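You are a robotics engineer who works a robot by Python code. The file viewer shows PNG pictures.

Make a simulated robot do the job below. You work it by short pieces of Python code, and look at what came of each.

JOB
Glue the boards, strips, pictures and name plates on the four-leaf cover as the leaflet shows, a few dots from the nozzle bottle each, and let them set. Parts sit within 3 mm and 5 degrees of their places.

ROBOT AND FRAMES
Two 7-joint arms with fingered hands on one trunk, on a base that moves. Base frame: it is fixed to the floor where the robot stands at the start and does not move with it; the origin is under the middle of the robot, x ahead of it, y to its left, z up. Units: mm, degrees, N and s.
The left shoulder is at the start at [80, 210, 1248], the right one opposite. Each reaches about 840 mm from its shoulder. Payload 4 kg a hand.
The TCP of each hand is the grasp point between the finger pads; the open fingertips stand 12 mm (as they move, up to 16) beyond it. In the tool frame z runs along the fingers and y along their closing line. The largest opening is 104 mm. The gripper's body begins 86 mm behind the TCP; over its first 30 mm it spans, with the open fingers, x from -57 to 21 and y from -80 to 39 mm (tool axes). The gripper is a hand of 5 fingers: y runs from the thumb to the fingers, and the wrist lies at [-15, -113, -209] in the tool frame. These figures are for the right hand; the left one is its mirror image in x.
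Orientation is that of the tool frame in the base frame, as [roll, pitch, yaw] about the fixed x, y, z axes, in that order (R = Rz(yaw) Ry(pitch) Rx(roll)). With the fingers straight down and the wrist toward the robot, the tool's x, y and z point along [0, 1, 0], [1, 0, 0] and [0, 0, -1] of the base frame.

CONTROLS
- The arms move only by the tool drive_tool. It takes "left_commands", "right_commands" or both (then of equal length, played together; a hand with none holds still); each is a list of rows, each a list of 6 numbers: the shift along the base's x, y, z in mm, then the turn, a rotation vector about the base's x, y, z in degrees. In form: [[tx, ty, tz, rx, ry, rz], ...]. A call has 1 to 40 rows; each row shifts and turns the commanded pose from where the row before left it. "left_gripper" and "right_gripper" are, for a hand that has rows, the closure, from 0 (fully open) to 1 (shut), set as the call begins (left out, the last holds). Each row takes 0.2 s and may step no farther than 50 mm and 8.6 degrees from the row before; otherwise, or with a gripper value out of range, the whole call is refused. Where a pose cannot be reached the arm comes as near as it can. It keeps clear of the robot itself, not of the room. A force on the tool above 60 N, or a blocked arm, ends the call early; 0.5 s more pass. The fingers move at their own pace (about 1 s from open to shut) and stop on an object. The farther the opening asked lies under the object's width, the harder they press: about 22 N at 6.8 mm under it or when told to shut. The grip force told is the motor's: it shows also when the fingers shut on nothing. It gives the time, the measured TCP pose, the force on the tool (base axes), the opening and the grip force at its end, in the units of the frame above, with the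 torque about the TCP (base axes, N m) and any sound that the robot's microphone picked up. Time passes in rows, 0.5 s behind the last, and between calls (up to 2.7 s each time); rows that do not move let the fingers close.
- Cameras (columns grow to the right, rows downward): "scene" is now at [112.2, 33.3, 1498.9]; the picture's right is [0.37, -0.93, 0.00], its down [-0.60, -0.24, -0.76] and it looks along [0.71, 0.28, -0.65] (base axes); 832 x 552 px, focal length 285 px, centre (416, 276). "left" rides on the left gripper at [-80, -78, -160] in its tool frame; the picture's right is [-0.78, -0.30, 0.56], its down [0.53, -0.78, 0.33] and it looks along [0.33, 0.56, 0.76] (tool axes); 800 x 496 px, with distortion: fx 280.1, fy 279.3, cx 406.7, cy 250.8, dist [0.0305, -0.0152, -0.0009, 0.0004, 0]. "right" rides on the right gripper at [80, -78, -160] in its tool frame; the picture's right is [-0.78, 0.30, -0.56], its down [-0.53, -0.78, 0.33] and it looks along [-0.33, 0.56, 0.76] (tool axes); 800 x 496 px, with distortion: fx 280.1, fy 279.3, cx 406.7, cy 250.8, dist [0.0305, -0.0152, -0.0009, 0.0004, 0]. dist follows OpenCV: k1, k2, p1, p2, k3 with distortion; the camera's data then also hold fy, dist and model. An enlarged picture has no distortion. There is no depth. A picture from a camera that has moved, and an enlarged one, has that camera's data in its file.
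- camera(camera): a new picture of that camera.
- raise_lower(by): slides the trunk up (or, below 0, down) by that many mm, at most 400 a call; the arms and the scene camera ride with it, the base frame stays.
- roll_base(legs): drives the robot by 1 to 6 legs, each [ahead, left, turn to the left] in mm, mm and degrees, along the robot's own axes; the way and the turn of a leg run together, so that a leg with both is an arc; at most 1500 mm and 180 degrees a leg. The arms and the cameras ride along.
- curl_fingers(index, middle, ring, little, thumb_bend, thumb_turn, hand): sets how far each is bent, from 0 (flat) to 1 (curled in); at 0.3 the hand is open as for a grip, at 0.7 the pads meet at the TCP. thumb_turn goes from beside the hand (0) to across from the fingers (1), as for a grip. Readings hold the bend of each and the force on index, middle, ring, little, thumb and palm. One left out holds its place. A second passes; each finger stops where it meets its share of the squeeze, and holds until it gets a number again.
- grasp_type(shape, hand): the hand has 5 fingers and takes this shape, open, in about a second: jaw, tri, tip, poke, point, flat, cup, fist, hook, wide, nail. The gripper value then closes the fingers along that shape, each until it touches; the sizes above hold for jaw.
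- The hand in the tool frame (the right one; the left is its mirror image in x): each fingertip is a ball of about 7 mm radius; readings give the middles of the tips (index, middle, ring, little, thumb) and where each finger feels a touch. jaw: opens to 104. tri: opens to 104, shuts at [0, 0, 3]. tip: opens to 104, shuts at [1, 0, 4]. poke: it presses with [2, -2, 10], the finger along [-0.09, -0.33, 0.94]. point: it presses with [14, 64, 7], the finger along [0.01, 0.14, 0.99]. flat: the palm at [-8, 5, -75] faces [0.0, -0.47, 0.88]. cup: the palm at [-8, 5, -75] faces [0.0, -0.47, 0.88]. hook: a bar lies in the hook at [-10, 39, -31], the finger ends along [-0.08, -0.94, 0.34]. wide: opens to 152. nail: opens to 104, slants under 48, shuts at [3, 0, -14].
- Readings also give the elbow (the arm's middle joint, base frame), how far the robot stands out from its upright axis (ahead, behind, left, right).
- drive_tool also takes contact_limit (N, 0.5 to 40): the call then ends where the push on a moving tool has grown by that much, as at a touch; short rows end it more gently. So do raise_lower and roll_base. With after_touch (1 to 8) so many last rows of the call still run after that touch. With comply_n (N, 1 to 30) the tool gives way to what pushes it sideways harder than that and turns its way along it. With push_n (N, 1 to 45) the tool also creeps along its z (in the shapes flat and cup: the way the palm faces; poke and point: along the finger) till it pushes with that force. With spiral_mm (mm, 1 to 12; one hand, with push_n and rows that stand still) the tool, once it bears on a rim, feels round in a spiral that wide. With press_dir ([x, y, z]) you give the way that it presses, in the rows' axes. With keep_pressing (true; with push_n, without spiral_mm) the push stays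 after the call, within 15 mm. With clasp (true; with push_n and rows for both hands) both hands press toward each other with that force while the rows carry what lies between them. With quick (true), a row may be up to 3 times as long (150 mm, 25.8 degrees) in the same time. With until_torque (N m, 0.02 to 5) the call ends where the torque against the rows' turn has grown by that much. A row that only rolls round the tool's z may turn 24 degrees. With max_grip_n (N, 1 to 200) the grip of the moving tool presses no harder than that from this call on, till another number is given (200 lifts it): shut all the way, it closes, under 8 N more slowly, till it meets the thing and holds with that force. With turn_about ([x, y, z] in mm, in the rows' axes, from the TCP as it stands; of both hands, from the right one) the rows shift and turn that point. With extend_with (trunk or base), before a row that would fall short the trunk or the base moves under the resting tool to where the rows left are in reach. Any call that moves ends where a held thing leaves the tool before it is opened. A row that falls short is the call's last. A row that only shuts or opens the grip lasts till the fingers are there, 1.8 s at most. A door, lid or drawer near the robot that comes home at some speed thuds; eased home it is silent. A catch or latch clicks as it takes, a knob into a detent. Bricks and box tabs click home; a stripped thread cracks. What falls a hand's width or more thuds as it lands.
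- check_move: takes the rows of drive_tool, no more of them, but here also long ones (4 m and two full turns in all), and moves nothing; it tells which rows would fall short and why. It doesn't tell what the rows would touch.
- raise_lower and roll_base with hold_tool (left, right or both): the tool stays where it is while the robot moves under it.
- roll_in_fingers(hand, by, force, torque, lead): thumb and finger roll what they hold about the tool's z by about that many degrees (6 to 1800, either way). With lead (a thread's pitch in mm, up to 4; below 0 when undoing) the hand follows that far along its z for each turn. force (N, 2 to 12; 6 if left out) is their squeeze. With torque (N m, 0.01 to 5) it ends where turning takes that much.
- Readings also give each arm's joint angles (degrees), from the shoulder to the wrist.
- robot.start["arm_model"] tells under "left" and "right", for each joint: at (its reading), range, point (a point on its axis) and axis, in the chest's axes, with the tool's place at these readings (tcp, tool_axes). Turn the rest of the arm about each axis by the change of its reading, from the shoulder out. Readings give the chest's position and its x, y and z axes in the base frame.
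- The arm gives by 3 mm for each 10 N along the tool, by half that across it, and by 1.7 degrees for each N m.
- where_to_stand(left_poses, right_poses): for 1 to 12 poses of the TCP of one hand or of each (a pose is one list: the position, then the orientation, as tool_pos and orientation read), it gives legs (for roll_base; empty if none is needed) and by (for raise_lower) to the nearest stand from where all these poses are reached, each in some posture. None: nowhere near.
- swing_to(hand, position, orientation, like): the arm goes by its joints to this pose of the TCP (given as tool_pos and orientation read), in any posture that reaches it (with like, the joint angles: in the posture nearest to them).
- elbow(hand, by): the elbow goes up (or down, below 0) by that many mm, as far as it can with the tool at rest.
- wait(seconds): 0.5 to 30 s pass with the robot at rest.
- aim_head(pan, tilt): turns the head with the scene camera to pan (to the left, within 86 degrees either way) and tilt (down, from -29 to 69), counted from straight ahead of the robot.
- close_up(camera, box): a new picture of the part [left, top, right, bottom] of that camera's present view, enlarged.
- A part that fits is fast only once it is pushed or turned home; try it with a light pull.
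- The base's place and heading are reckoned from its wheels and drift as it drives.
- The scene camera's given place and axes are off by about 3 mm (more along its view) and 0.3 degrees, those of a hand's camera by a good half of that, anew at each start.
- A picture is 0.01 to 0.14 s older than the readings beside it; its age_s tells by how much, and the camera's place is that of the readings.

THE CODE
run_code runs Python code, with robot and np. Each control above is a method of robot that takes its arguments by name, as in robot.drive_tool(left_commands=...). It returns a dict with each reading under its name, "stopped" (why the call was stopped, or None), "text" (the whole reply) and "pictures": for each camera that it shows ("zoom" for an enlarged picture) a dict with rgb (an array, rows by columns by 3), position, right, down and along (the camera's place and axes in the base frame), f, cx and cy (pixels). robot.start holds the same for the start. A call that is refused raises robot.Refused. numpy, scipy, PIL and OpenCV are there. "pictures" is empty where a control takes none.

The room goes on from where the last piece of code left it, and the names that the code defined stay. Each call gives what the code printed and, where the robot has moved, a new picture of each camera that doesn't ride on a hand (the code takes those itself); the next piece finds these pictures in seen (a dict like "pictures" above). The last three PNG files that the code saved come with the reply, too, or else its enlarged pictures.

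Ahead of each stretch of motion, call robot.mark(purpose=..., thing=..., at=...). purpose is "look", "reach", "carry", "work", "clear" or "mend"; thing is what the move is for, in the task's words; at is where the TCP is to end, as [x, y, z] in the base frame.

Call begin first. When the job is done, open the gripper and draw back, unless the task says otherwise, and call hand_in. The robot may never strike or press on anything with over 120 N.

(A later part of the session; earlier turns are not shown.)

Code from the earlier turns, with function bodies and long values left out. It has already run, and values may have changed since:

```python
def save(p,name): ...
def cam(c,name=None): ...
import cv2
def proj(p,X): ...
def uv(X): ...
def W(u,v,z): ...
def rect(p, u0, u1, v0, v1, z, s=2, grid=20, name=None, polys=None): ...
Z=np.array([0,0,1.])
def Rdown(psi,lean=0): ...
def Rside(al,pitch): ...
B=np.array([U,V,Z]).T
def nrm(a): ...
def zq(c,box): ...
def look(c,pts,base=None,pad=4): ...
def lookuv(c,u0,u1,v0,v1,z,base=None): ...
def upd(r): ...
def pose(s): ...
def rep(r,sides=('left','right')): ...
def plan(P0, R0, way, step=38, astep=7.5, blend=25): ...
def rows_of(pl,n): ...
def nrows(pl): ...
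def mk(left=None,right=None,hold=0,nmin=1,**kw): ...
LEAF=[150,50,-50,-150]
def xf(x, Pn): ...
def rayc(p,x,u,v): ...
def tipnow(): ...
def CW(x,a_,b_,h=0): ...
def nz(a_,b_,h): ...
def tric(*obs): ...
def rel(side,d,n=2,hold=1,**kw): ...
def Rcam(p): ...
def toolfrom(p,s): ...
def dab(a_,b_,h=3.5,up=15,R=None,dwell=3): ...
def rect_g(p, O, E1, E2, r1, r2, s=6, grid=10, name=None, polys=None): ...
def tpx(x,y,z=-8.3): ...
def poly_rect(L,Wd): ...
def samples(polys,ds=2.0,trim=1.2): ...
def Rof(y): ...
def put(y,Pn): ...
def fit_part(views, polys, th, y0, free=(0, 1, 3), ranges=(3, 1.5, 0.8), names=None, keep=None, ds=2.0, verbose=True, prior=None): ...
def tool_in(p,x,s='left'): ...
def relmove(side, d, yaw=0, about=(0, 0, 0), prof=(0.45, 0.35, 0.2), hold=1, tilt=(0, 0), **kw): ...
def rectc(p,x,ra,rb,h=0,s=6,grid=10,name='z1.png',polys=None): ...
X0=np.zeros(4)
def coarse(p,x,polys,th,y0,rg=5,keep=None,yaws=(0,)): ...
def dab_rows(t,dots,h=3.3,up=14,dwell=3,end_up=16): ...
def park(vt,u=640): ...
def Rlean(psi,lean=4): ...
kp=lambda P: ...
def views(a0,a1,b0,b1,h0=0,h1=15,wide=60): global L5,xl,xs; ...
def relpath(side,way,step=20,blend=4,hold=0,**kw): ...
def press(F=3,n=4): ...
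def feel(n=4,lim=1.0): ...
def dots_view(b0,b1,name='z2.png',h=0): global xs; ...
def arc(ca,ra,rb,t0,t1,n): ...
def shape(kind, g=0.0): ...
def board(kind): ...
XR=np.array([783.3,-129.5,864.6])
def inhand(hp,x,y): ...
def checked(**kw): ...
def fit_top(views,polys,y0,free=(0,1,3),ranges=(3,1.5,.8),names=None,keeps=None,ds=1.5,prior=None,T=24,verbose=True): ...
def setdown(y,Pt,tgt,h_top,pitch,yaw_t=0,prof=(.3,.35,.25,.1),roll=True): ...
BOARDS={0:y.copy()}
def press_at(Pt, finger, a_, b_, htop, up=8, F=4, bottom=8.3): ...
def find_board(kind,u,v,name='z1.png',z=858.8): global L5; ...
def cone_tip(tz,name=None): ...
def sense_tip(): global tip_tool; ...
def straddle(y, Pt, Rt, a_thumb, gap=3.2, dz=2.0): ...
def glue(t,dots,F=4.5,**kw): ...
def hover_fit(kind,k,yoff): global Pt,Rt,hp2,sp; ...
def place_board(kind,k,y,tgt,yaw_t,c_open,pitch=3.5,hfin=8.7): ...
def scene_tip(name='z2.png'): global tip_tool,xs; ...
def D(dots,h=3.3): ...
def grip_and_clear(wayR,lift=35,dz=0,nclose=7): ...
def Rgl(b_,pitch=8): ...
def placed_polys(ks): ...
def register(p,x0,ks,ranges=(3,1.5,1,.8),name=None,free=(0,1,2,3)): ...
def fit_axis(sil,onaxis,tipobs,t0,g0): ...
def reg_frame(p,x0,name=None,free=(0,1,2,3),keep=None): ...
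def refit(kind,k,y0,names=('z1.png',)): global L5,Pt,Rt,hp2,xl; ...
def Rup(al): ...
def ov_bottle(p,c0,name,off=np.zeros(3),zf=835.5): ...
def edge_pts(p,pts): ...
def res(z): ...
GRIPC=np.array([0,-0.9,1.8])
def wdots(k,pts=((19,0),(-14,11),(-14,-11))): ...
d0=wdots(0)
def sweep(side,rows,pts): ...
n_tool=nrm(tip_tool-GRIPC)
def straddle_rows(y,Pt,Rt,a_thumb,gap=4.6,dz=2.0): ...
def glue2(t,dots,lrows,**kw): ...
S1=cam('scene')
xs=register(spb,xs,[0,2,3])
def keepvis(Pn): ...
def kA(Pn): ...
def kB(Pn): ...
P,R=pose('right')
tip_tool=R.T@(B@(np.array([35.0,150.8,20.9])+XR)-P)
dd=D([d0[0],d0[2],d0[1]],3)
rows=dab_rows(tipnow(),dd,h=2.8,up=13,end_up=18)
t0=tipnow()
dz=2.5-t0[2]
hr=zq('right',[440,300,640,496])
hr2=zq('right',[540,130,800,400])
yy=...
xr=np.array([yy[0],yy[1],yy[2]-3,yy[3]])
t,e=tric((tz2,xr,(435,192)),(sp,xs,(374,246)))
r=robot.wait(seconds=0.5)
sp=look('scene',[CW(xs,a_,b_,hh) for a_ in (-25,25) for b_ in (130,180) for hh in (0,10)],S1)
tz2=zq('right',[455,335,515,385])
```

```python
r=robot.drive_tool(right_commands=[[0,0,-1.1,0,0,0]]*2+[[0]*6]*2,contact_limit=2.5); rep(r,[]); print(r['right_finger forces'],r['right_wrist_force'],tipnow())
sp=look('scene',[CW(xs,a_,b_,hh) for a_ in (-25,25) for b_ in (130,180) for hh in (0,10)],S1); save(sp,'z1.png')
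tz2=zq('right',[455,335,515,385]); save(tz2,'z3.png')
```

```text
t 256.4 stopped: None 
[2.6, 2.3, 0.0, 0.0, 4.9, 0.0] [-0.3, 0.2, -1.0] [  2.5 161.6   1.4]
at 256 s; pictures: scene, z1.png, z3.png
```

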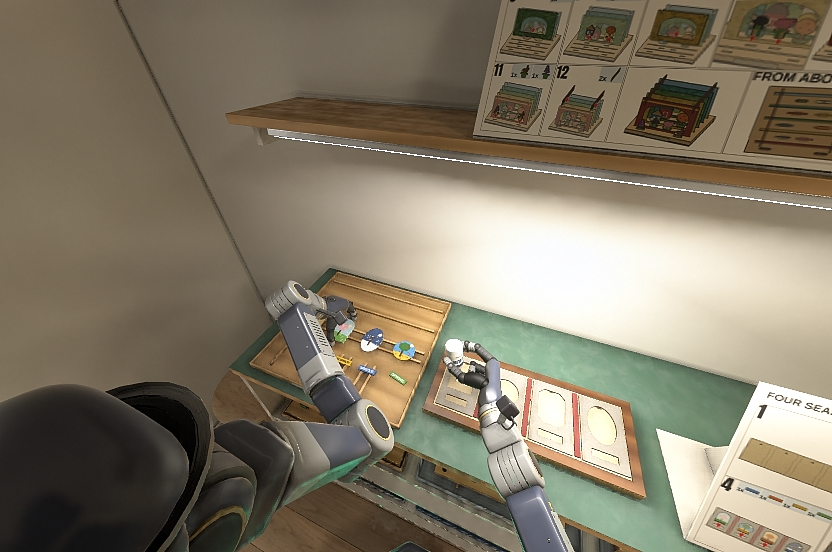

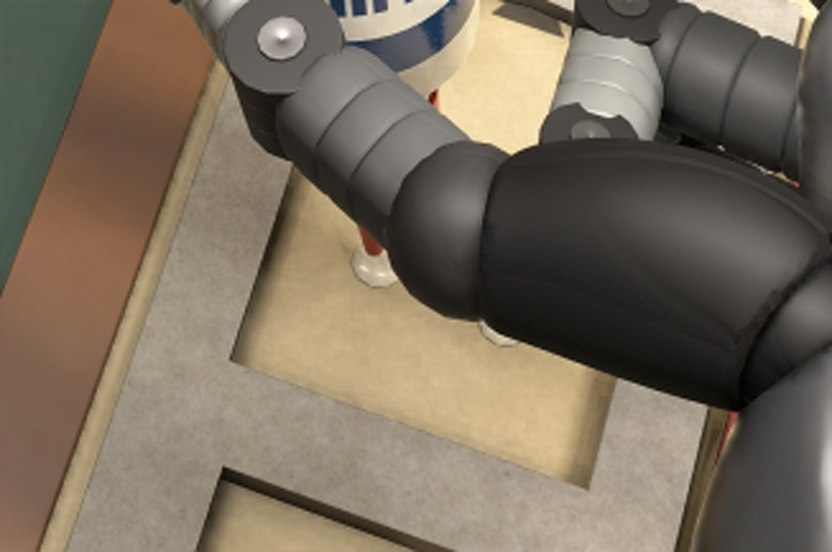

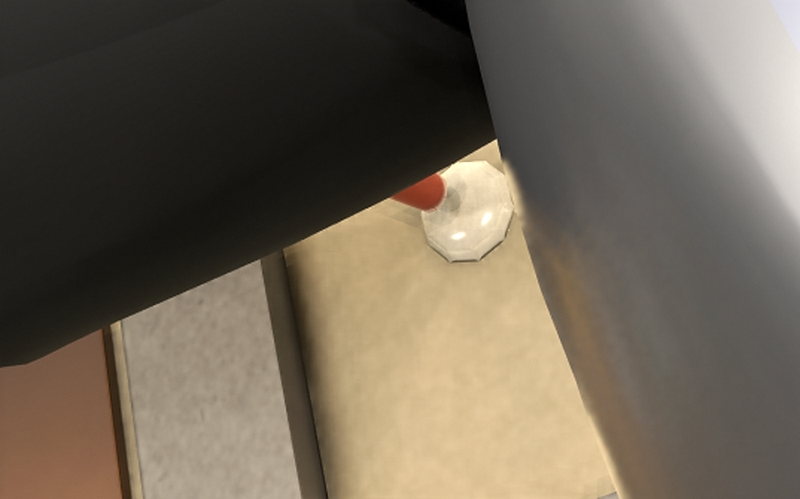

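```python
P,R=pose('right'); nb=B.T@R@n_tool
for p_,x__,qd,qt in ((tz2,xr,(468,211),(436,192)),(sp,xs,(375,267),(373,248))):
    o,d=rayc(p_,x__,*qd); dot=o+d*(0.3-o[2])/d[2]; o,d=rayc(p_,x__,*qt)
    for ax in (Z,-nb):
        s_=np.linalg.lstsq(np.c_[ax,-d],o-dot,rcond=None)[0]; print(dot.round(1),(dot+s_[0]*ax).round(1),np.linalg.norm(dot+s_[0]*ax-o-s_[1]*d).round(2))
```

```text
[  2.9 161.8   0.3] [  2.9 161.8   4.4] 0.3
[  2.9 161.8   0.3] [  3.1 162.5   3.8] 0.1
[  0.6 162.1   0.3] [  0.6 162.1   5.6] 0.81
[  0.6 162.1   0.3] [  0.8 163.    5.1] 0.0
at 256 s; pictures: none, as the robot has not moved
```

```python
tip_tool=R.T@(B@(np.array([1.8,162.6,4.3])+XR)-P); print(tip_tool); TIPL=np.linalg.norm(tip_tool-GRIPC); n_tool=nrm(tip_tool-GRIPC)
t0=tipnow(); tg_=D([d0[0]],3)[0]
robot.mark(purpose='work',thing='glue dot near the top of the first window',at=nz(*tg_,3)[0].tolist())
def segrows(t0,way,step=20,blend=5):
    pl=plan(np.array(t0,float),np.eye(3),[(np.array(w,float),np.eye(3)) for w in way],step=step,blend=blend); rr=rows_of(pl,nrows(pl)); rr[:,:3]=rr[:,:3]@B.T; return rr.tolist()
rows=segrows(t0,[(t0[0],t0[1],13),(*tg_,13),(*tg_,1.6)],step=18)+[[0]*6]*3
r=robot.drive_tool(right_commands=rows); rep(r,[]); print(r['right_finger forces'],r['right_wrist_force'],tipnow())
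tz2=zq('right',[455,335,515,385]); save(tz2,'z3.png')
```

```text
[-83.99080232  -0.47963719  -2.15911069]
t 258.1 stopped: None 
[2.7, 2.2, 0.0, 0.0, 4.9, 0.0] [-0.3, 0.1, -0.4] [ 35.2 152.    0.2]
at 258 s; pictures: scene, z3.png
```

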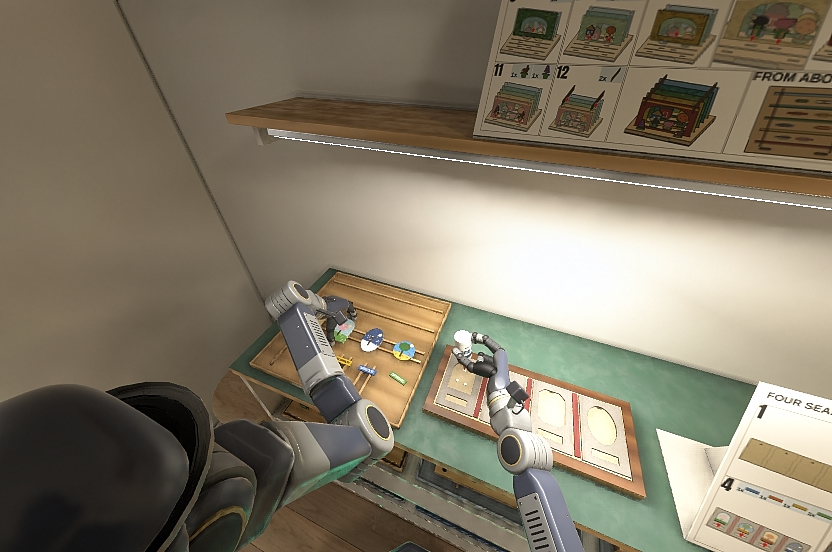

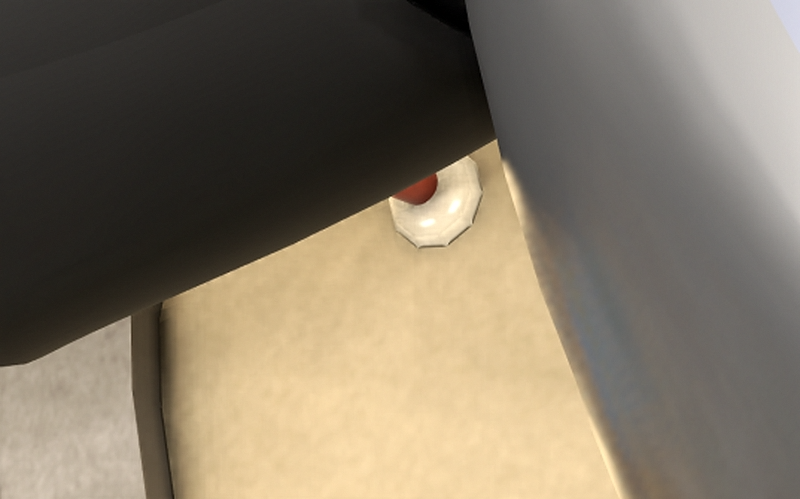

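```python
P,R=pose('right')
PARK={0:[(W(665,-290,995),Rside(40,13))],1:[(W(650,-370,1000),Rside(32,13))],2:[(W(660,-340,1003),Rside(32,13)),(W(630,-460,1003),Rside(24,13))],3:[(W(640,-390,1003),Rside(26,12)),(W(590,-560,1003),Rside(12,10))]}
wayR=[(P+[0,0,32],R)]+PARK[0]
robot.mark(purpose='carry',thing='spring picture off its rails; bottle out of the way',at=(pose('left')[0]+[0,0,35]).tolist())
r=grip_and_clear(wayR,lift=35)
L5=cam('left'); hp=lookuv('left',816-60,816+60,376-36,376+36,893,L5); Pt,Rt=tool_in(hp,X0)
y=coarse(hp,X0,[shape('arch')],3,[Pt[0],Pt[1],Pt[2]-2,0,0,0])
y=fit_top([(hp,X0)],[shape('arch')],y,free=range(6),ranges=(2,1.2,.8),names=['z1.png']); print(Pt,y[:3]-Pt)
S1=cam('scene'); spb=look('scene',[CW(xs,a_,b_,0) for a_ in (-85,85) for b_ in (-100,200)],S1); xs=register(spb,xs,[0,1,2]); rectc(spb,xs,(-80,80),(100,200),0,5,10,'z2.png')
```

```text
t 261.6 stopped: None 
  left uvz [813.9 373.2 895. ] ori [-180.0, 0.1, 99.3] F [-1.1, -0.4, 0.4] w 73.0 gf 5.1 ff [2.0, 2.5, 0.0, 0.0, 4.4, 0.0]
     tips [[-8.6, 44.2, 3.9], [8.3, 43.0, 4.5], [25.2, -5.3, -64.1], [36.4, -7.5, -68.9], [-0.3, -44.6, 2.6]] q [-3, 38, 56, 86, -2, -85, -54]
['left_touch: [[-7.6, 38.9, 3.9], [8.3, 39.4, 3.8], -, -, [0.0, -38.4, 3.4]]', 'right_touch: [[8.6, 17.5, 3.0], [-9.1, 18.2, 2.7], -, -, [-0.2, -20.1, 2.1]]']
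top fit [812.12, 373.76, 895.41, 0.88, -3.82, 1.06] n [95] inl 79 med 0.08
[814.07558727 374.4473589  895.39124116] [-1.95576698 -0.68319424  0.01553371]
reg [ 779.94 -127.2   861.99   -0.  ]
at 262 s; pictures: scene, z1.png, z2.png
```

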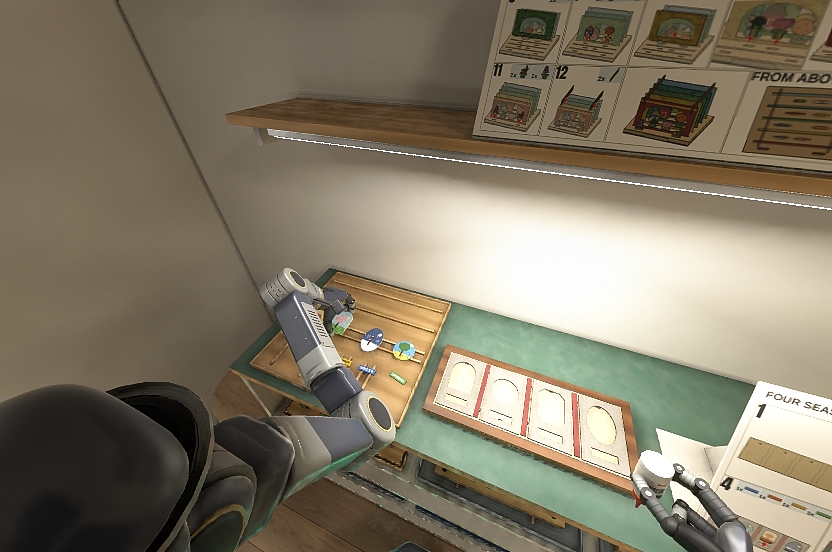

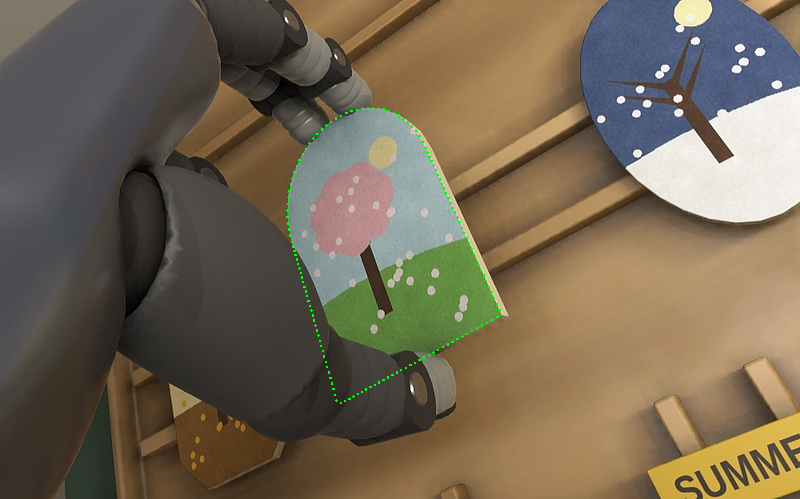

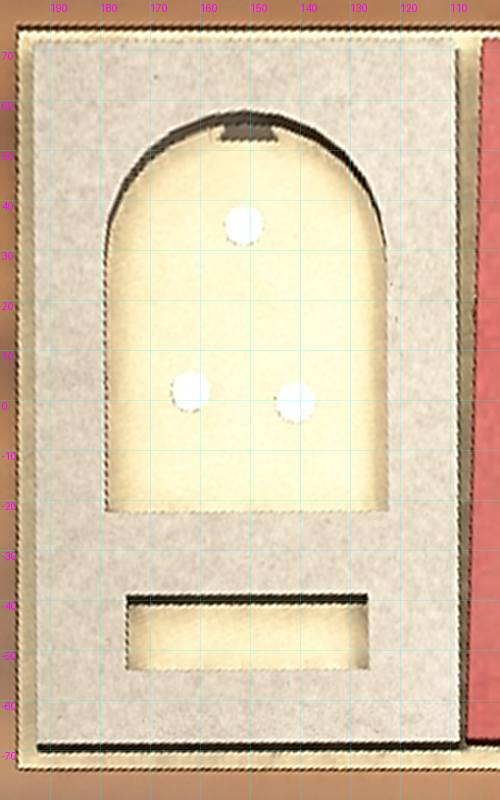

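```python
def wtarget(k,a0=16):
    yb=BOARDS[k]; c,s_=np.cos(np.radians(yb[3])),np.sin(np.radians(yb[3])); return np.array([yb[0]+a0*c,yb[1]+a0*s_]),yb[3]
xl=np.array([782.5,-130,862.,0])
tgt,yaw_t=wtarget(0); Pd=W(xl[0]+tgt[0],xl[1]+tgt[1],xl[2]+25); P,R=pose('left')
robot.mark(purpose='carry',thing='spring picture into the arch window',at=(Pd-[0,0,13]).tolist())
r=checked(left=[(W(808,200,905),Rdown(0)),(Pd+[0,0,8],Rdown(0)),(Pd,Rdown(0))],hold=1,step=42)
def keepwin(Pn): return np.ones(len(Pn),bool)
def reg_left(k,name='z2.png'):
    global xl,L5,Pt,Rt
    L5=cam('left'); ks=[j for j in (k,k+1) if j<4]
    hp2=look('left',[CW(xl,a_,b_,h) for a_ in (-75,75) for b_ in (LEAF[k]+45,LEAF[k]-(110 if k<3 else 60)) for h in (0,10)],L5)
    xl=register(hp2,xl,ks,name=name); Pt,Rt=tool_in(hp2,xl); print('TCP',Pt.round(2)); return hp2
hp2=reg_left(0)
hp3=look('left',[CW(xl,tgt[0]+a_,tgt[1]+b_,h) for a_ in (-48,48) for b_ in (-34,34) for h in (0,24)],L5)
y=coarse(hp3,xl,[shape('arch')],3,[Pt[0],Pt[1],Pt[2]-2,0,0,0],rg=3)
y=fit_top([(hp3,xl)],[shape('arch')],y,free=(0,1,3,4),ranges=(2,1.2,.8),names=['z1.png']); print(y[:3]-Pt)
y6=fit_top([(hp3,xl)],[shape('arch')],y,free=range(6),ranges=(1.2,.8)); print(y6[:3]-Pt)
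sp=look('scene',[CW(xs,tgt[0]+a_,tgt[1]+b_,h) for a_ in (-60,60) for b_ in (-45,45) for h in (0,24)],S1); save(sp,'z3.png')
```

```text
t 265.0 stopped: None 
  left uvz [799.1  20.1 888.8] ori [-180.0, 0.0, 99.3] F [0.8, -0.5, -0.5] w 71.7 gf 5.3 ff [2.0, 2.7, 0.0, 0.0, 4.4, 0.1]
     tips [[-8.6, 44.2, 3.9], [7.2, 44.0, 2.7], [25.2, -5.3, -64.1], [36.4, -7.5, -68.9], [0.3, -44.9, 3.5]] q [-62, 24, 49, 98, -24, -76, 7]
reg [ 7.8135e+02 -1.3097e+02  8.6403e+02  4.0000e-02]
TCP [ 18.35 152.52  25.35]
top fit [17.22, 152.97, 23.35, -0.34, 0.35, 0.0] n [94] inl 74 med 0.08
[-1.13469313  0.44463347 -2.        ]
top fit [16.81, 152.47, 24.51, -0.23, -0.58, 0.08] n [93] inl 80 med 0.03
[-1.54252457 -0.05422167 -0.8465516 ]
at 265 s; pictures: scene, z2.png, z1.png, z3.png
```

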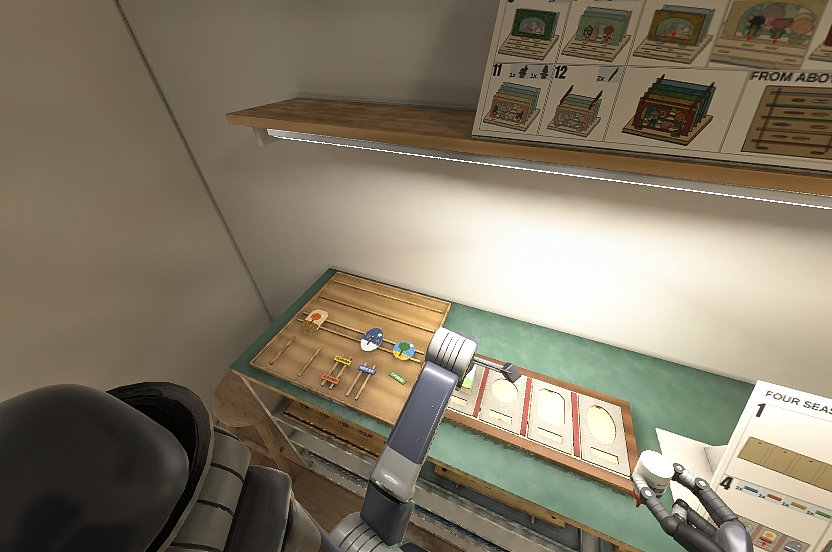

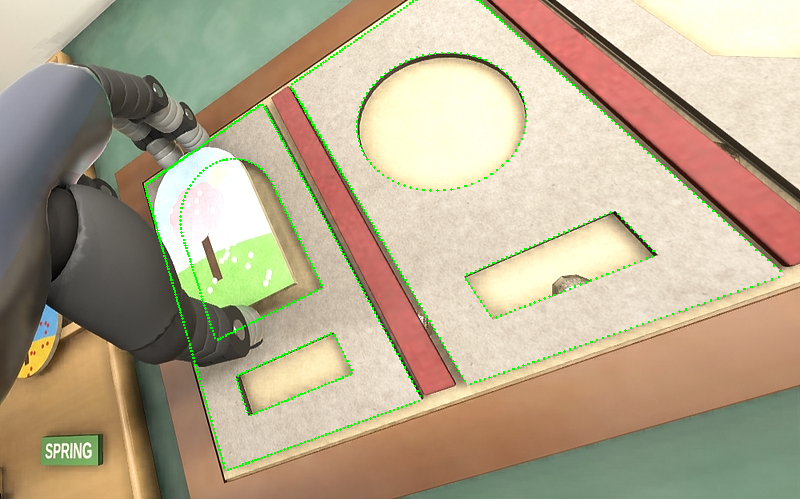

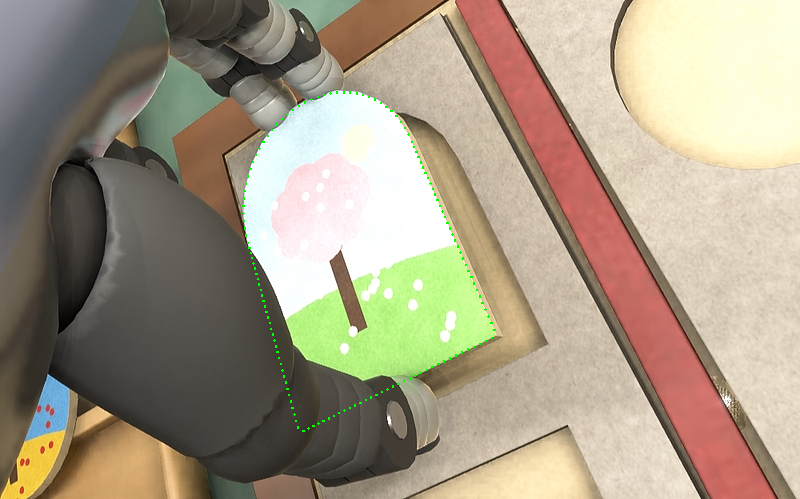

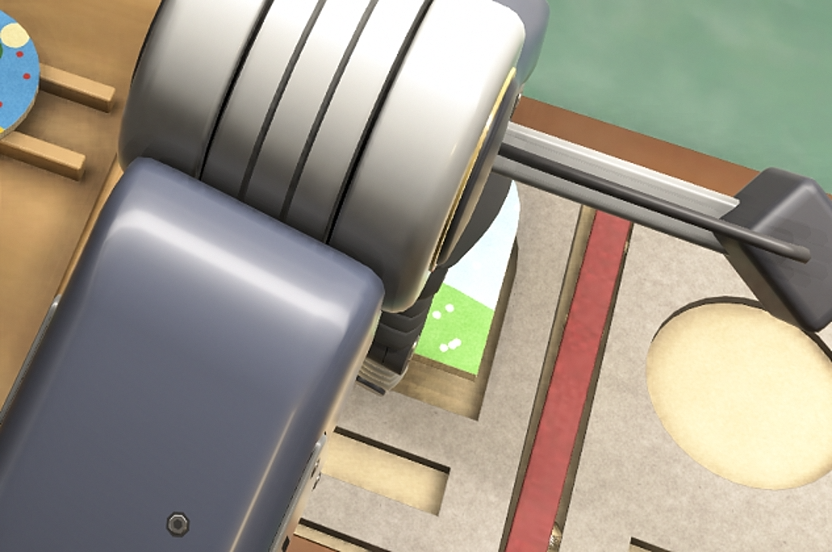

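```python
def kS(Pn): return (Pn[:,1]<-12)&(Pn[:,0]<12)
yj=fit_top([(hp3,xl),(sp,xs)],[shape('arch')],y6,free=range(6),ranges=(1.2,.8),keeps=[None,kS]); print(yj[:3]-Pt)
def refit_pic(kind,k,y0,names=('z1.png',),free=range(6),keep=None):
    global hp3
    reg_left(k,None)
    hp3=look('left',[CW(xl,tgt[0]+a_,tgt[1]+b_,h) for a_ in (-48,48) for b_ in (-34,34) for h in (0,18)],L5)
    y=fit_top([(hp3,xl)],[shape(kind)],y0,free=free,ranges=(2,1.2,.8),names=list(names),keeps=[keep]); print('  off',(y[:2]-tgt).round(2),'yaw',round(y[3]-yaw_t,2),'rel',(y[:3]-Pt).round(2)); return y
y=y6.copy(); y[:2]=(y6[:2]+yj[:2])/2
r=setdown(y,Pt,tgt,y[2]-(Pt[2]-17.2),y[5],yaw_t,prof=(.45,.35,.2),roll=False); print(r['left_wrist_force'],r['left_finger forces'])
y=refit_pic('arch',0,[*tgt,16.3,yaw_t,0,0])
sp=look('scene',[CW(xs,tgt[0]+a_,tgt[1]+b_,h) for a_ in (-60,60) for b_ in (-45,45) for h in (0,24)],S1); save(sp,'z3.png')
yj=fit_top([(hp3,xl),(sp,xs)],[shape('arch')],y,free=range(6),ranges=(1.2,.8),keeps=[None,kS]); print(yj[:2]-tgt)
```

```text
top fit [16.79, 152.47, 24.44, -0.27, -0.65, -0.17] n [90, 43] inl 124 med 0.02
[-1.55876452 -0.05158783 -0.91043844]
[0.5, 0.1, 0.0] [2.1, 2.8, 0.0, 0.0, 4.6, 0.1]
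reg [ 7.8163e+02 -1.3074e+02  8.6416e+02  6.0000e-02]
TCP [ 16.92 151.07  16.82]
top fit [15.97, 151.08, 14.49, 0.61, 2.6, -0.77] n [89] inl 80 med 0.03
  off [-0.03  0.44] yaw 0.31 rel [-0.94  0.01 -2.33]
top fit [15.67, 150.84, 15.16, 0.75, 2.39, -0.36] n [88, 43] inl 123 med 0.03
[-0.32602201  0.2084318 ]
at 266 s; pictures: scene, z1.png, z3.png
```

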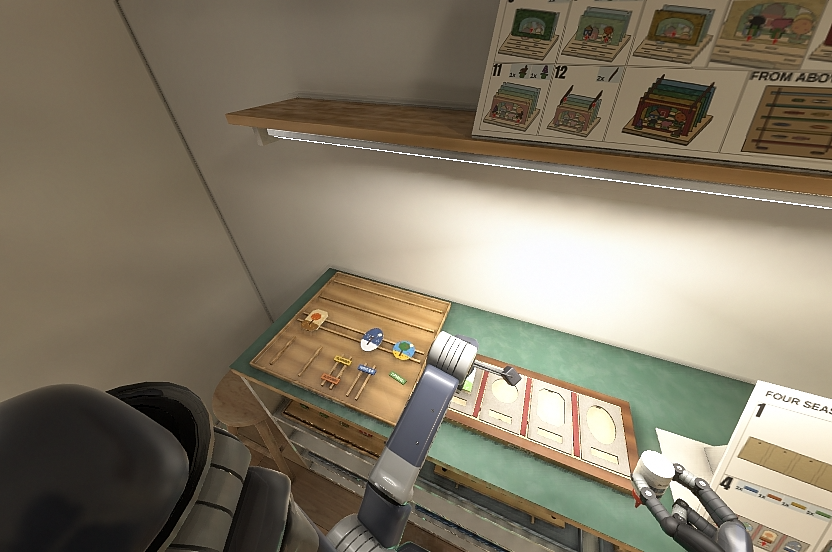

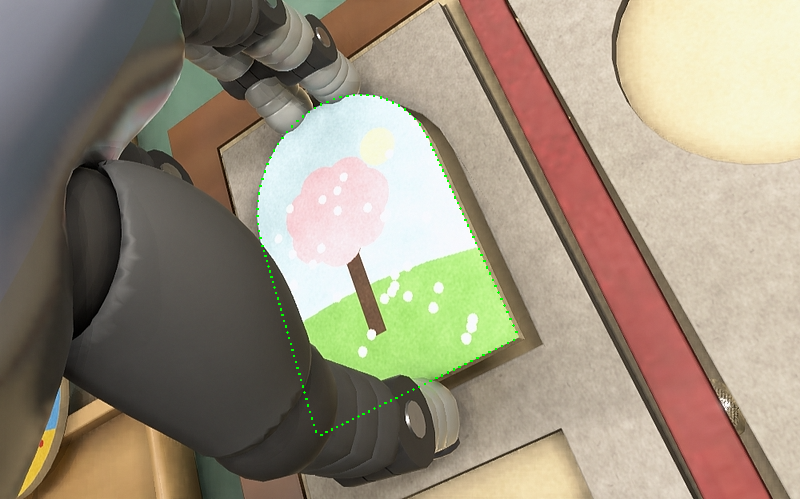

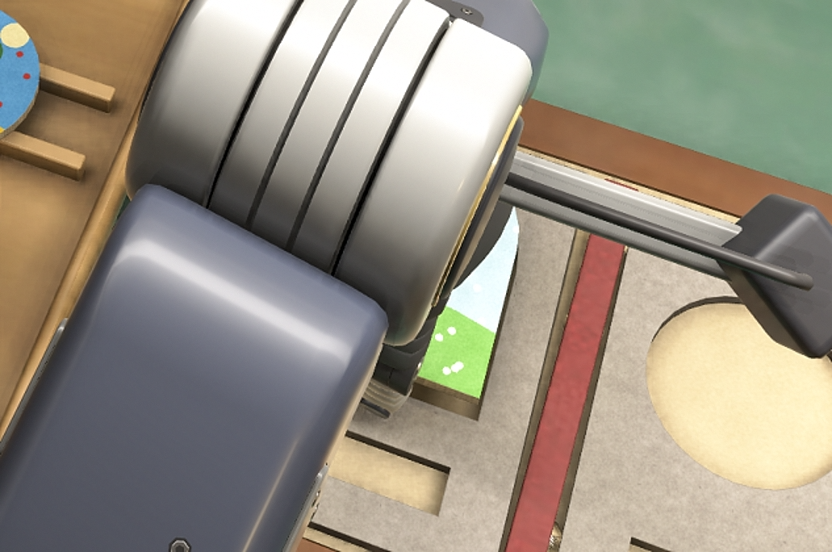

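```python
r=robot.drive_tool(left_commands=[[0]*6]*2,left_gripper=0.17); rep(r,[])
y=refit_pic('arch',0,[*tgt,3.2,yaw_t,0,0])
save(hp3,'z2.png')
sp=look('scene',[CW(xs,tgt[0]+a_,tgt[1]+b_,h) for a_ in (-60,60) for b_ in (-45,45) for h in (0,24)],S1); save(sp,'z3.png')
```

```text
t 267.5 stopped: None 
reg [ 7.8167e+02 -1.3066e+02  8.6410e+02  1.0000e-01]
TCP [ 17.   150.93  17.07]
top fit [15.31, 150.48, 4.23, 0.83, -0.01, 0.41] n [114] inl 111 med 0.01
  off [-0.69 -0.16] yaw 0.53 rel [ -1.69  -0.46 -12.83]
at 268 s; pictures: scene, z1.png, z2.png, z3.png
```

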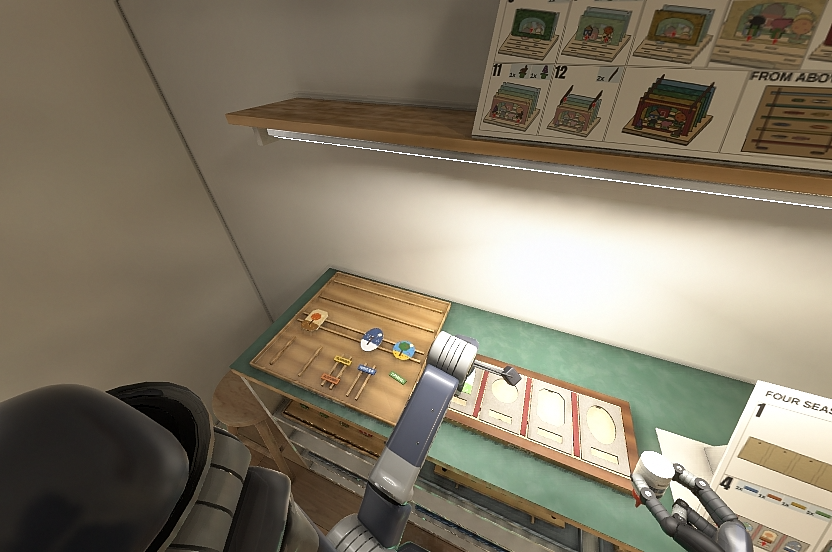

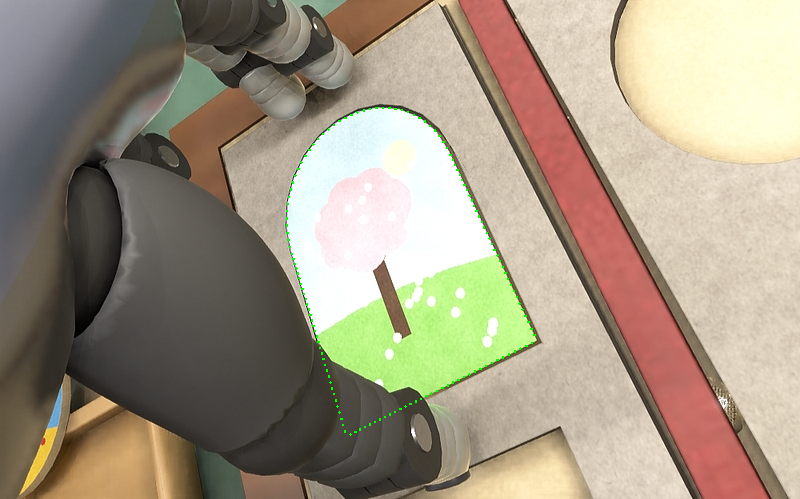

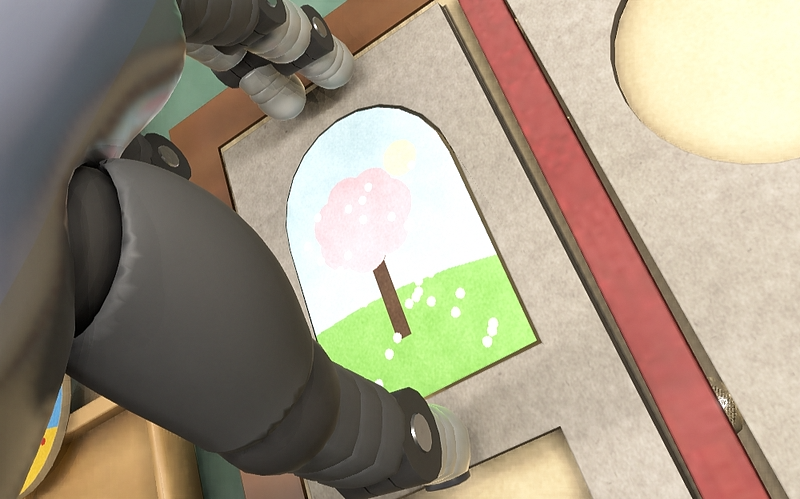

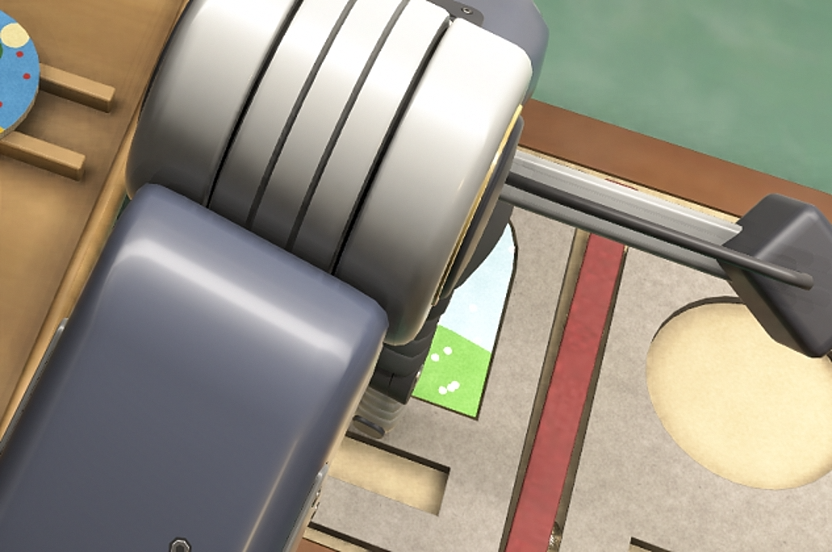

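```python
def press_pic(Pt,tgt,c=0.8,F=4,htop=3.3):
    d=np.array([tgt[0]+0.5-Pt[0],tgt[1]-Pt[1],htop+12.6-Pt[2]])
    r=robot.drive_tool(left_commands=[[0,0,5,0,0,0],[0]*6]); upd(r)
    rows=[list(B@[d[0],d[1],0])+[0,0,0],[0]*6,[0]*6,[0,0,(d[2]-5)*.6,0,0,0],[0,0,(d[2]-5)*.4,0,0,0]]
    r=robot.drive_tool(left_commands=rows,left_gripper=c); upd(r)
    return press(F,4)
robot.mark(purpose='work',thing='press the spring picture onto its glue',at=(pose('left')[0]-[0,0,3]).tolist())
r=press_pic(Pt,tgt); print(r['left_fingertips'])
y=refit_pic('arch',0,[*y[:2],3.2,y[3],0,0],keep=lambda Pn:(Pn[:,1]<-5)|(Pn[:,0]>25))
```

```text
press [797.1  18.6 877.2] [-0.2, -0.5, 4.5] [0.0, 0.0, 0.1, 0.0, 4.4, 0.0] None t 271.8
[[-9.6, 16.7, 3.7], [9.5, 18.0, 4.2], [25.5, -7.3, -56.0], [37.3, -7.7, -61.7], [0.0, -17.9, 3.6]]
reg [ 7.8059e+02 -1.2965e+02  8.6335e+02  2.0000e-02]
TCP [ 16.26 149.8   14.  ]
top fit [15.59, 150.73, 3.19, 0.7, -0.04, -0.22] n [71] inl 63 med 0.01
  off [-0.41  0.1 ] yaw 0.4 rel [ -0.67   0.93 -10.81]
at 272 s; pictures: scene, z1.png
```

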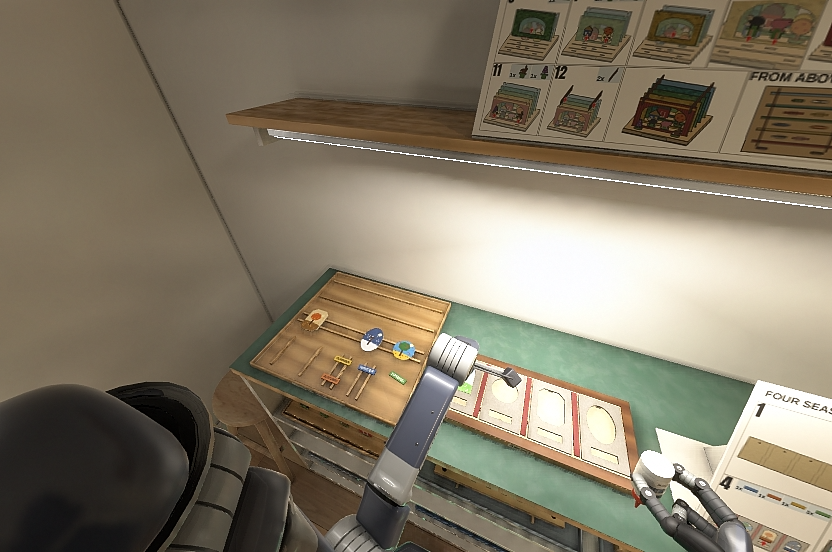

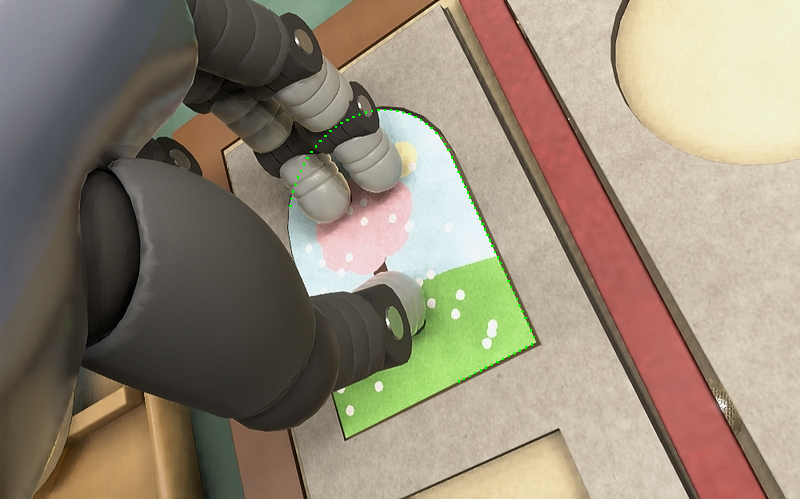

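```python
PICS={0:y.copy()}
P,R=pose('left'); PR,RR=pose('right')
d1=wdots(1,((-10,-12),(-10,12),(15,0))); Pg,Rg=nz(*d1[0],16)
wayL=[(P+[0,0,22],R),(W(812,100,908),Rdown(0)),(W(816,187,892),Rdown(0)),(W(816,187,882),Rdown(0))]
wayR=[(W(730,-170,995),Rside(50,10)),(Pg+[0,0,14],Rg),(Pg,Rg)]
def both(wayL,wayR,lag=0,hold=1,**kw):
    n=max(len(mk(left=wayL)['left_commands']),len(mk(right=wayR)['right_commands'])+lag)
    cl=mk(left=wayL,nmin=n-lag if lag and len(mk(left=wayL)['left_commands'])<=n-lag else n)['left_commands']; cr=mk(right=wayR,nmin=n-lag)['right_commands']
    cr=[[0]*6]*lag+cr; cl=cl+[[0]*6]*(len(cr)-len(cl)); cl=cl+[[0]*6]*hold; cr=cr+[[0]*6]*hold
    tx=robot.check_move(left_commands=cl,right_commands=cr)['text'].split('\n')[0]
    if 'every row' not in tx: raise RuntimeError(tx)
    r=robot.drive_tool(left_commands=cl,right_commands=cr,**kw); rep(r); return r
robot.mark(purpose='reach',thing='summer picture; nozzle to the round window',at=wayL[-1][0].tolist())
r=both(wayL,wayR,lag=2,left_gripper=None) if False else None
cl=[[0,0,6,0,0,0]]; r=robot.drive_tool(left_commands=cl); upd(r); P,R=pose('left'); wayL[0]=(P+[0,0,18],R)
r=both(wayL,wayR,lag=2,left_gripper=0.345); print(tipnow())
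L5=cam('left'); hp=lookuv('left',816-45,816+45,187-40,187+40,858,L5)
y=coarse(hp,X0,[shape('round')],3,[816,187,858.8,0,0,0])
yf=fit_top([(hp,X0)],[shape('round')],y,free=(0,1,2),ranges=(2,1.2,.8))
y=fit_top([(hp,X0)],[shape('round')],y,free=(0,1),ranges=(2,1.2,.8),names=['z1.png']); Pt,Rt=tool_in(hp,X0); print(Pt)
rect(hp,y[0]-35,y[0]+35,y[1]-35,y[1]+35,858.8,s=9,grid=10,name='z2.png')
tz2=zq('right',[455,335,515,385]); save(tz2,'z3.png')
```

```text
t 275.7 stopped: None 
  left uvz [816.6 187.  883.9] ori [-179.9, 0.0, 99.9] F [-0.2, 0.1, -0.8] w 69.4 gf 0.1 ff [0.0, 0.0, 0.1, 0.0, 0.0, 0.1]
     tips [[-9.1, 41.0, 3.6], [9.4, 41.1, 4.2], [25.5, -7.3, -56.0], [37.3, -7.7, -61.7], [-0.3, -41.8, 3.3]] q [-39, 23, 55, 99, -7, -77, -21]
  right uvz [796.5 -79.  963.5] ori [178.9, -81.8, 68.9] F [0.2, -0.1, 0.0] w 32.3 gf 4.8 ff [2.7, 2.3, 0.1, 0.0, 4.8, 0.0]
     tips [[7.9, 23.9, 4.3], [-9.3, 23.0, 4.4], [-24.4, -5.6, -63.8], [-36.5, -5.8, -69.2], [-1.0, -25.5, 2.6]] q [-49, -15, 28, 103, -3, -6, 94]
[ 5.6 38.6 16.1]
top fit [816.57, 184.81, 860.9, 0.0, 0.0, 0.0] n [79] inl 75 med 0.07
top fit [817.08, 185.92, 858.8, 0.0, 0.0, 0.0] n [80] inl 39 med 0.28
[818.05803612 187.52104969 884.33879487]
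at 276 s; pictures: scene, z1.png, z2.png, z3.png
```

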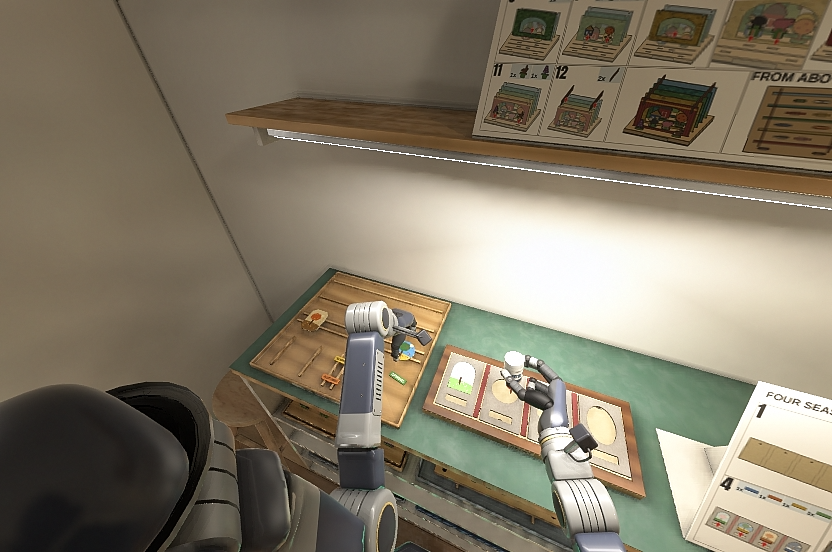

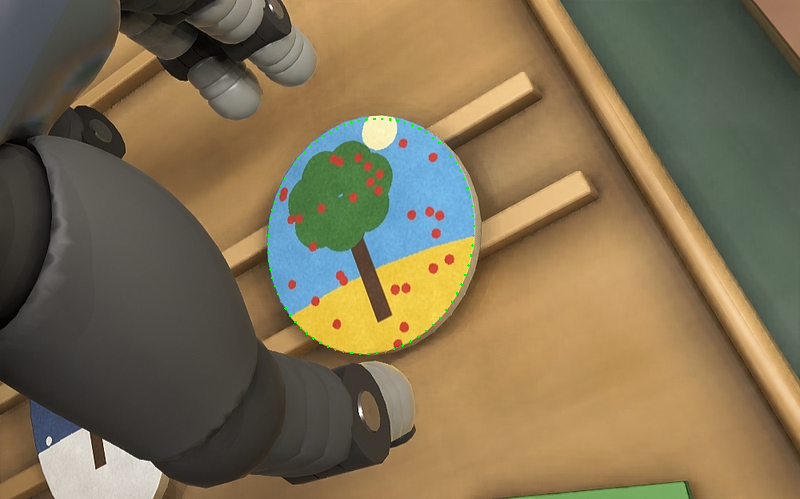

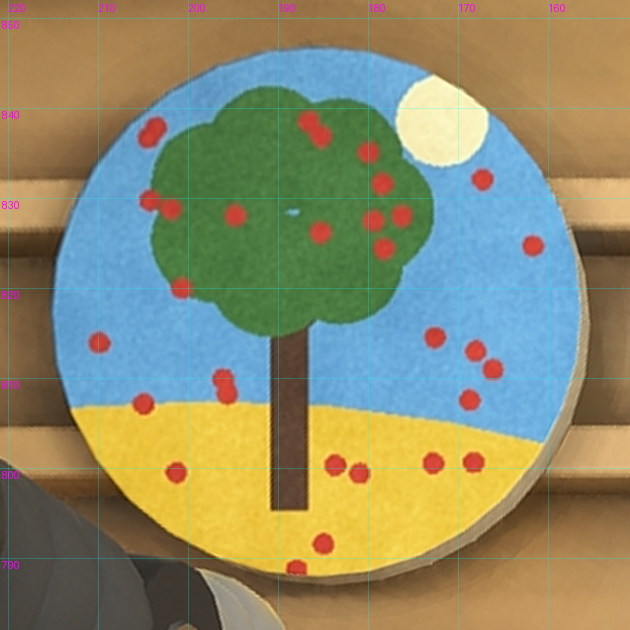

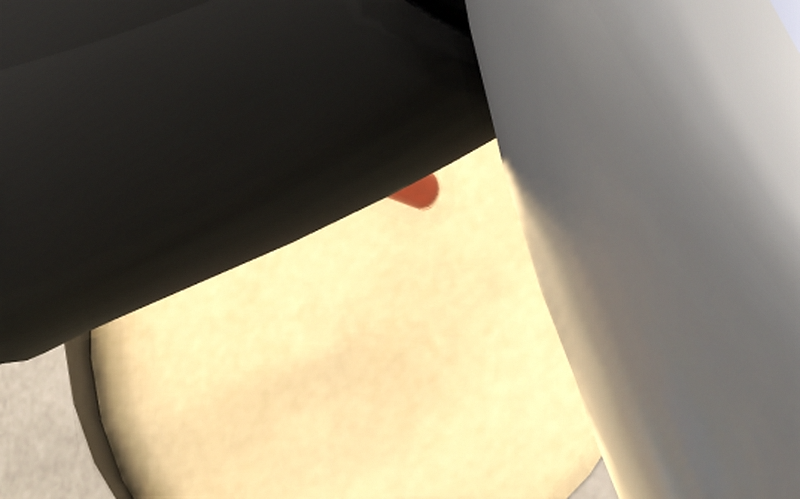

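```python
save(L5,'z1.png')
hpo=lookuv('left',816-50,816+50,282-36,282+36,858,L5)
yo=coarse(hpo,X0,[shape('oval')],3,[817,281.5,860,0,0,0],keep=lambda Pn:Pn[:,0]<-5)
yo=fit_top([(hpo,X0)],[shape('oval')],yo,free=(0,1,2),ranges=(2,1.2,.8),names=['z2.png'],keeps=[lambda Pn:Pn[:,0]<-5])
hpc=look('left',[CW(xl,a_,b_,0) for a_ in (-75,75) for b_ in (100,195)],L5); xx=register(hpc,xl,[0],name='z3.png',free=(0,1,2))
```

```text
top fit [816.52, 279.36, 860.65, 0.0, 0.0, 0.0] n [31] inl 31 med 0.02
reg [ 7.8215e+02 -1.3002e+02  8.6507e+02  2.0000e-02]
at 276 s; pictures: z1.png, z2.png, z3.png
```

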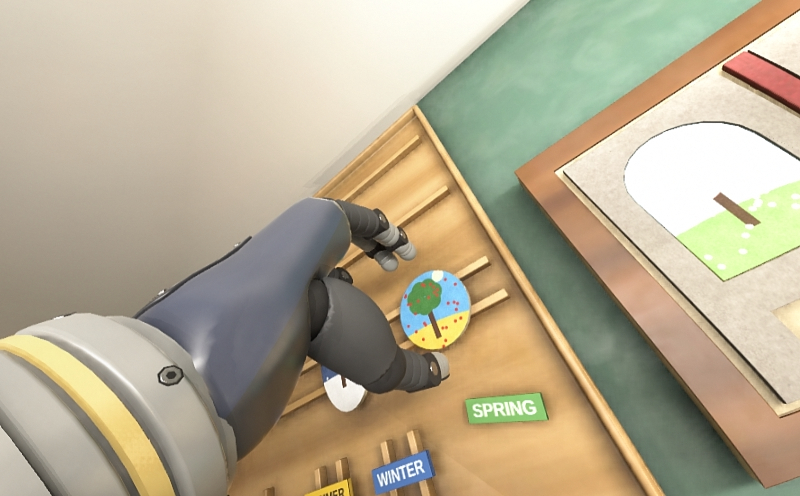

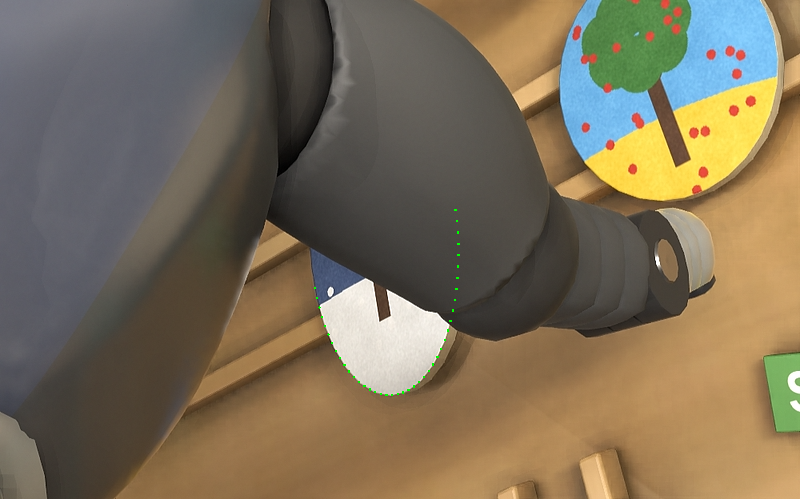

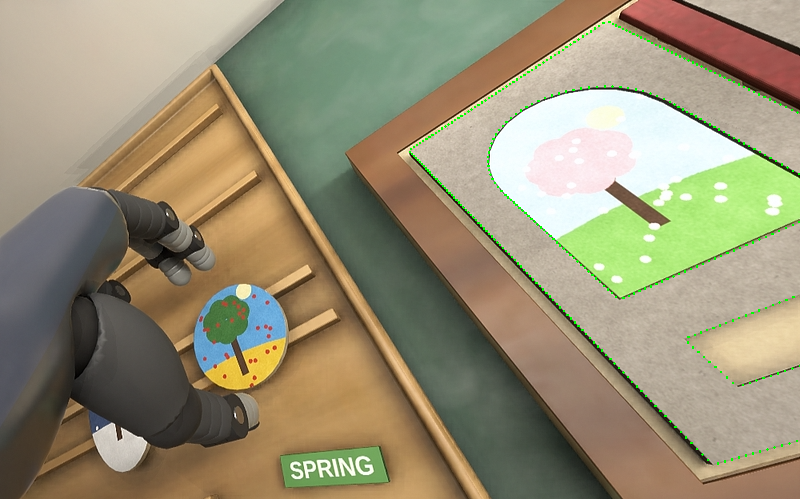

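```python
y=fit_top([(hp,X0)],[shape('round')],[816.6,184.9,860.75,0,0,0],free=(0,1),ranges=(1.2,.8))
TEMPL=rect(hp,y[0]-30,y[0]+30,y[1]-30,y[1]+30,y[2],s=6)
hps=lookuv('left',742-18,742+18,170-32,170+32,852,L5); ys=coarse(hps,X0,[poly_rect(13,46)],3,[742,168,853.5,-12,0,0],yaws=(-6,-3,0,3,6))
ys=fit_top([(hps,X0)],[poly_rect(13,46)],ys,free=(0,1,2,3),ranges=(2,1.2,.8),names=['z1.png'])
HANDPOLY=np.array([(340,300),(368,252),(392,240),(418,210),(492,190),(564,230),(662,305),(742,303),(805,328),(805,500),(564,500),(555,453),(515,418),(492,356),(420,383),(365,348)],np.float32)
Rref=Rside(67,8); tip_cam=tip_tool-Rref.T@B@np.array([0.7,-1.1,-1.0])
def tip_by_cam(ks,name='z2.png',upd_model=True):
    global xr,tip_tool
    R5=cam('right'); x0=np.array([782.4,-129.6,865.2,0])
    def kv(Pn):
        q=proj(R5,xf(x0,np.c_[Pn[:,:2],np.full(len(Pn),3.)])); return np.array([cv2.pointPolygonTest(HANDPOLY,(float(a_),float(b_)),True)<-3 and 440<a_<798 and 100<b_<494 for a_,b_ in q])
    vs=[zq('right',[440,300,640,496]),zq('right',[540,130,800,340])]
    yy=fit_top([(v_,X0) for v_ in vs],placed_polys(ks),[*x0[:2],x0[2]+3,0,0,0],free=(0,1,2,3),ranges=(3,2,1.5,1,.8),keeps=[kv,kv],names=[name])
    xr=np.array([yy[0],yy[1],yy[2]-3,yy[3]]); Pc,Rc=tool_in(vs[0],xr,'right'); t=Pc+Rc@tip_cam; t2=tipnow(); print('tip cam',t.round(1),'reading',t2); return t,t2
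t,t2=tip_by_cam([0,1,2,3])
```

```text
top fit [816.61, 184.88, 860.75, 0.0, 0.0, 0.0] n [80] inl 73 med 0.01
top fit [742.84, 168.71, 853.44, -13.57, 0.0, 0.0] n [76] inl 74 med 0.09
top fit [782.89, -129.97, 867.89, 0.12, 0.0, 0.0] n [164, 341] inl 412 med 0.09
tip cam [ 5.5 38.6 16. ] reading [ 5.6 38.6 16.1]
at 276 s; pictures: z1.png, z2.png
```

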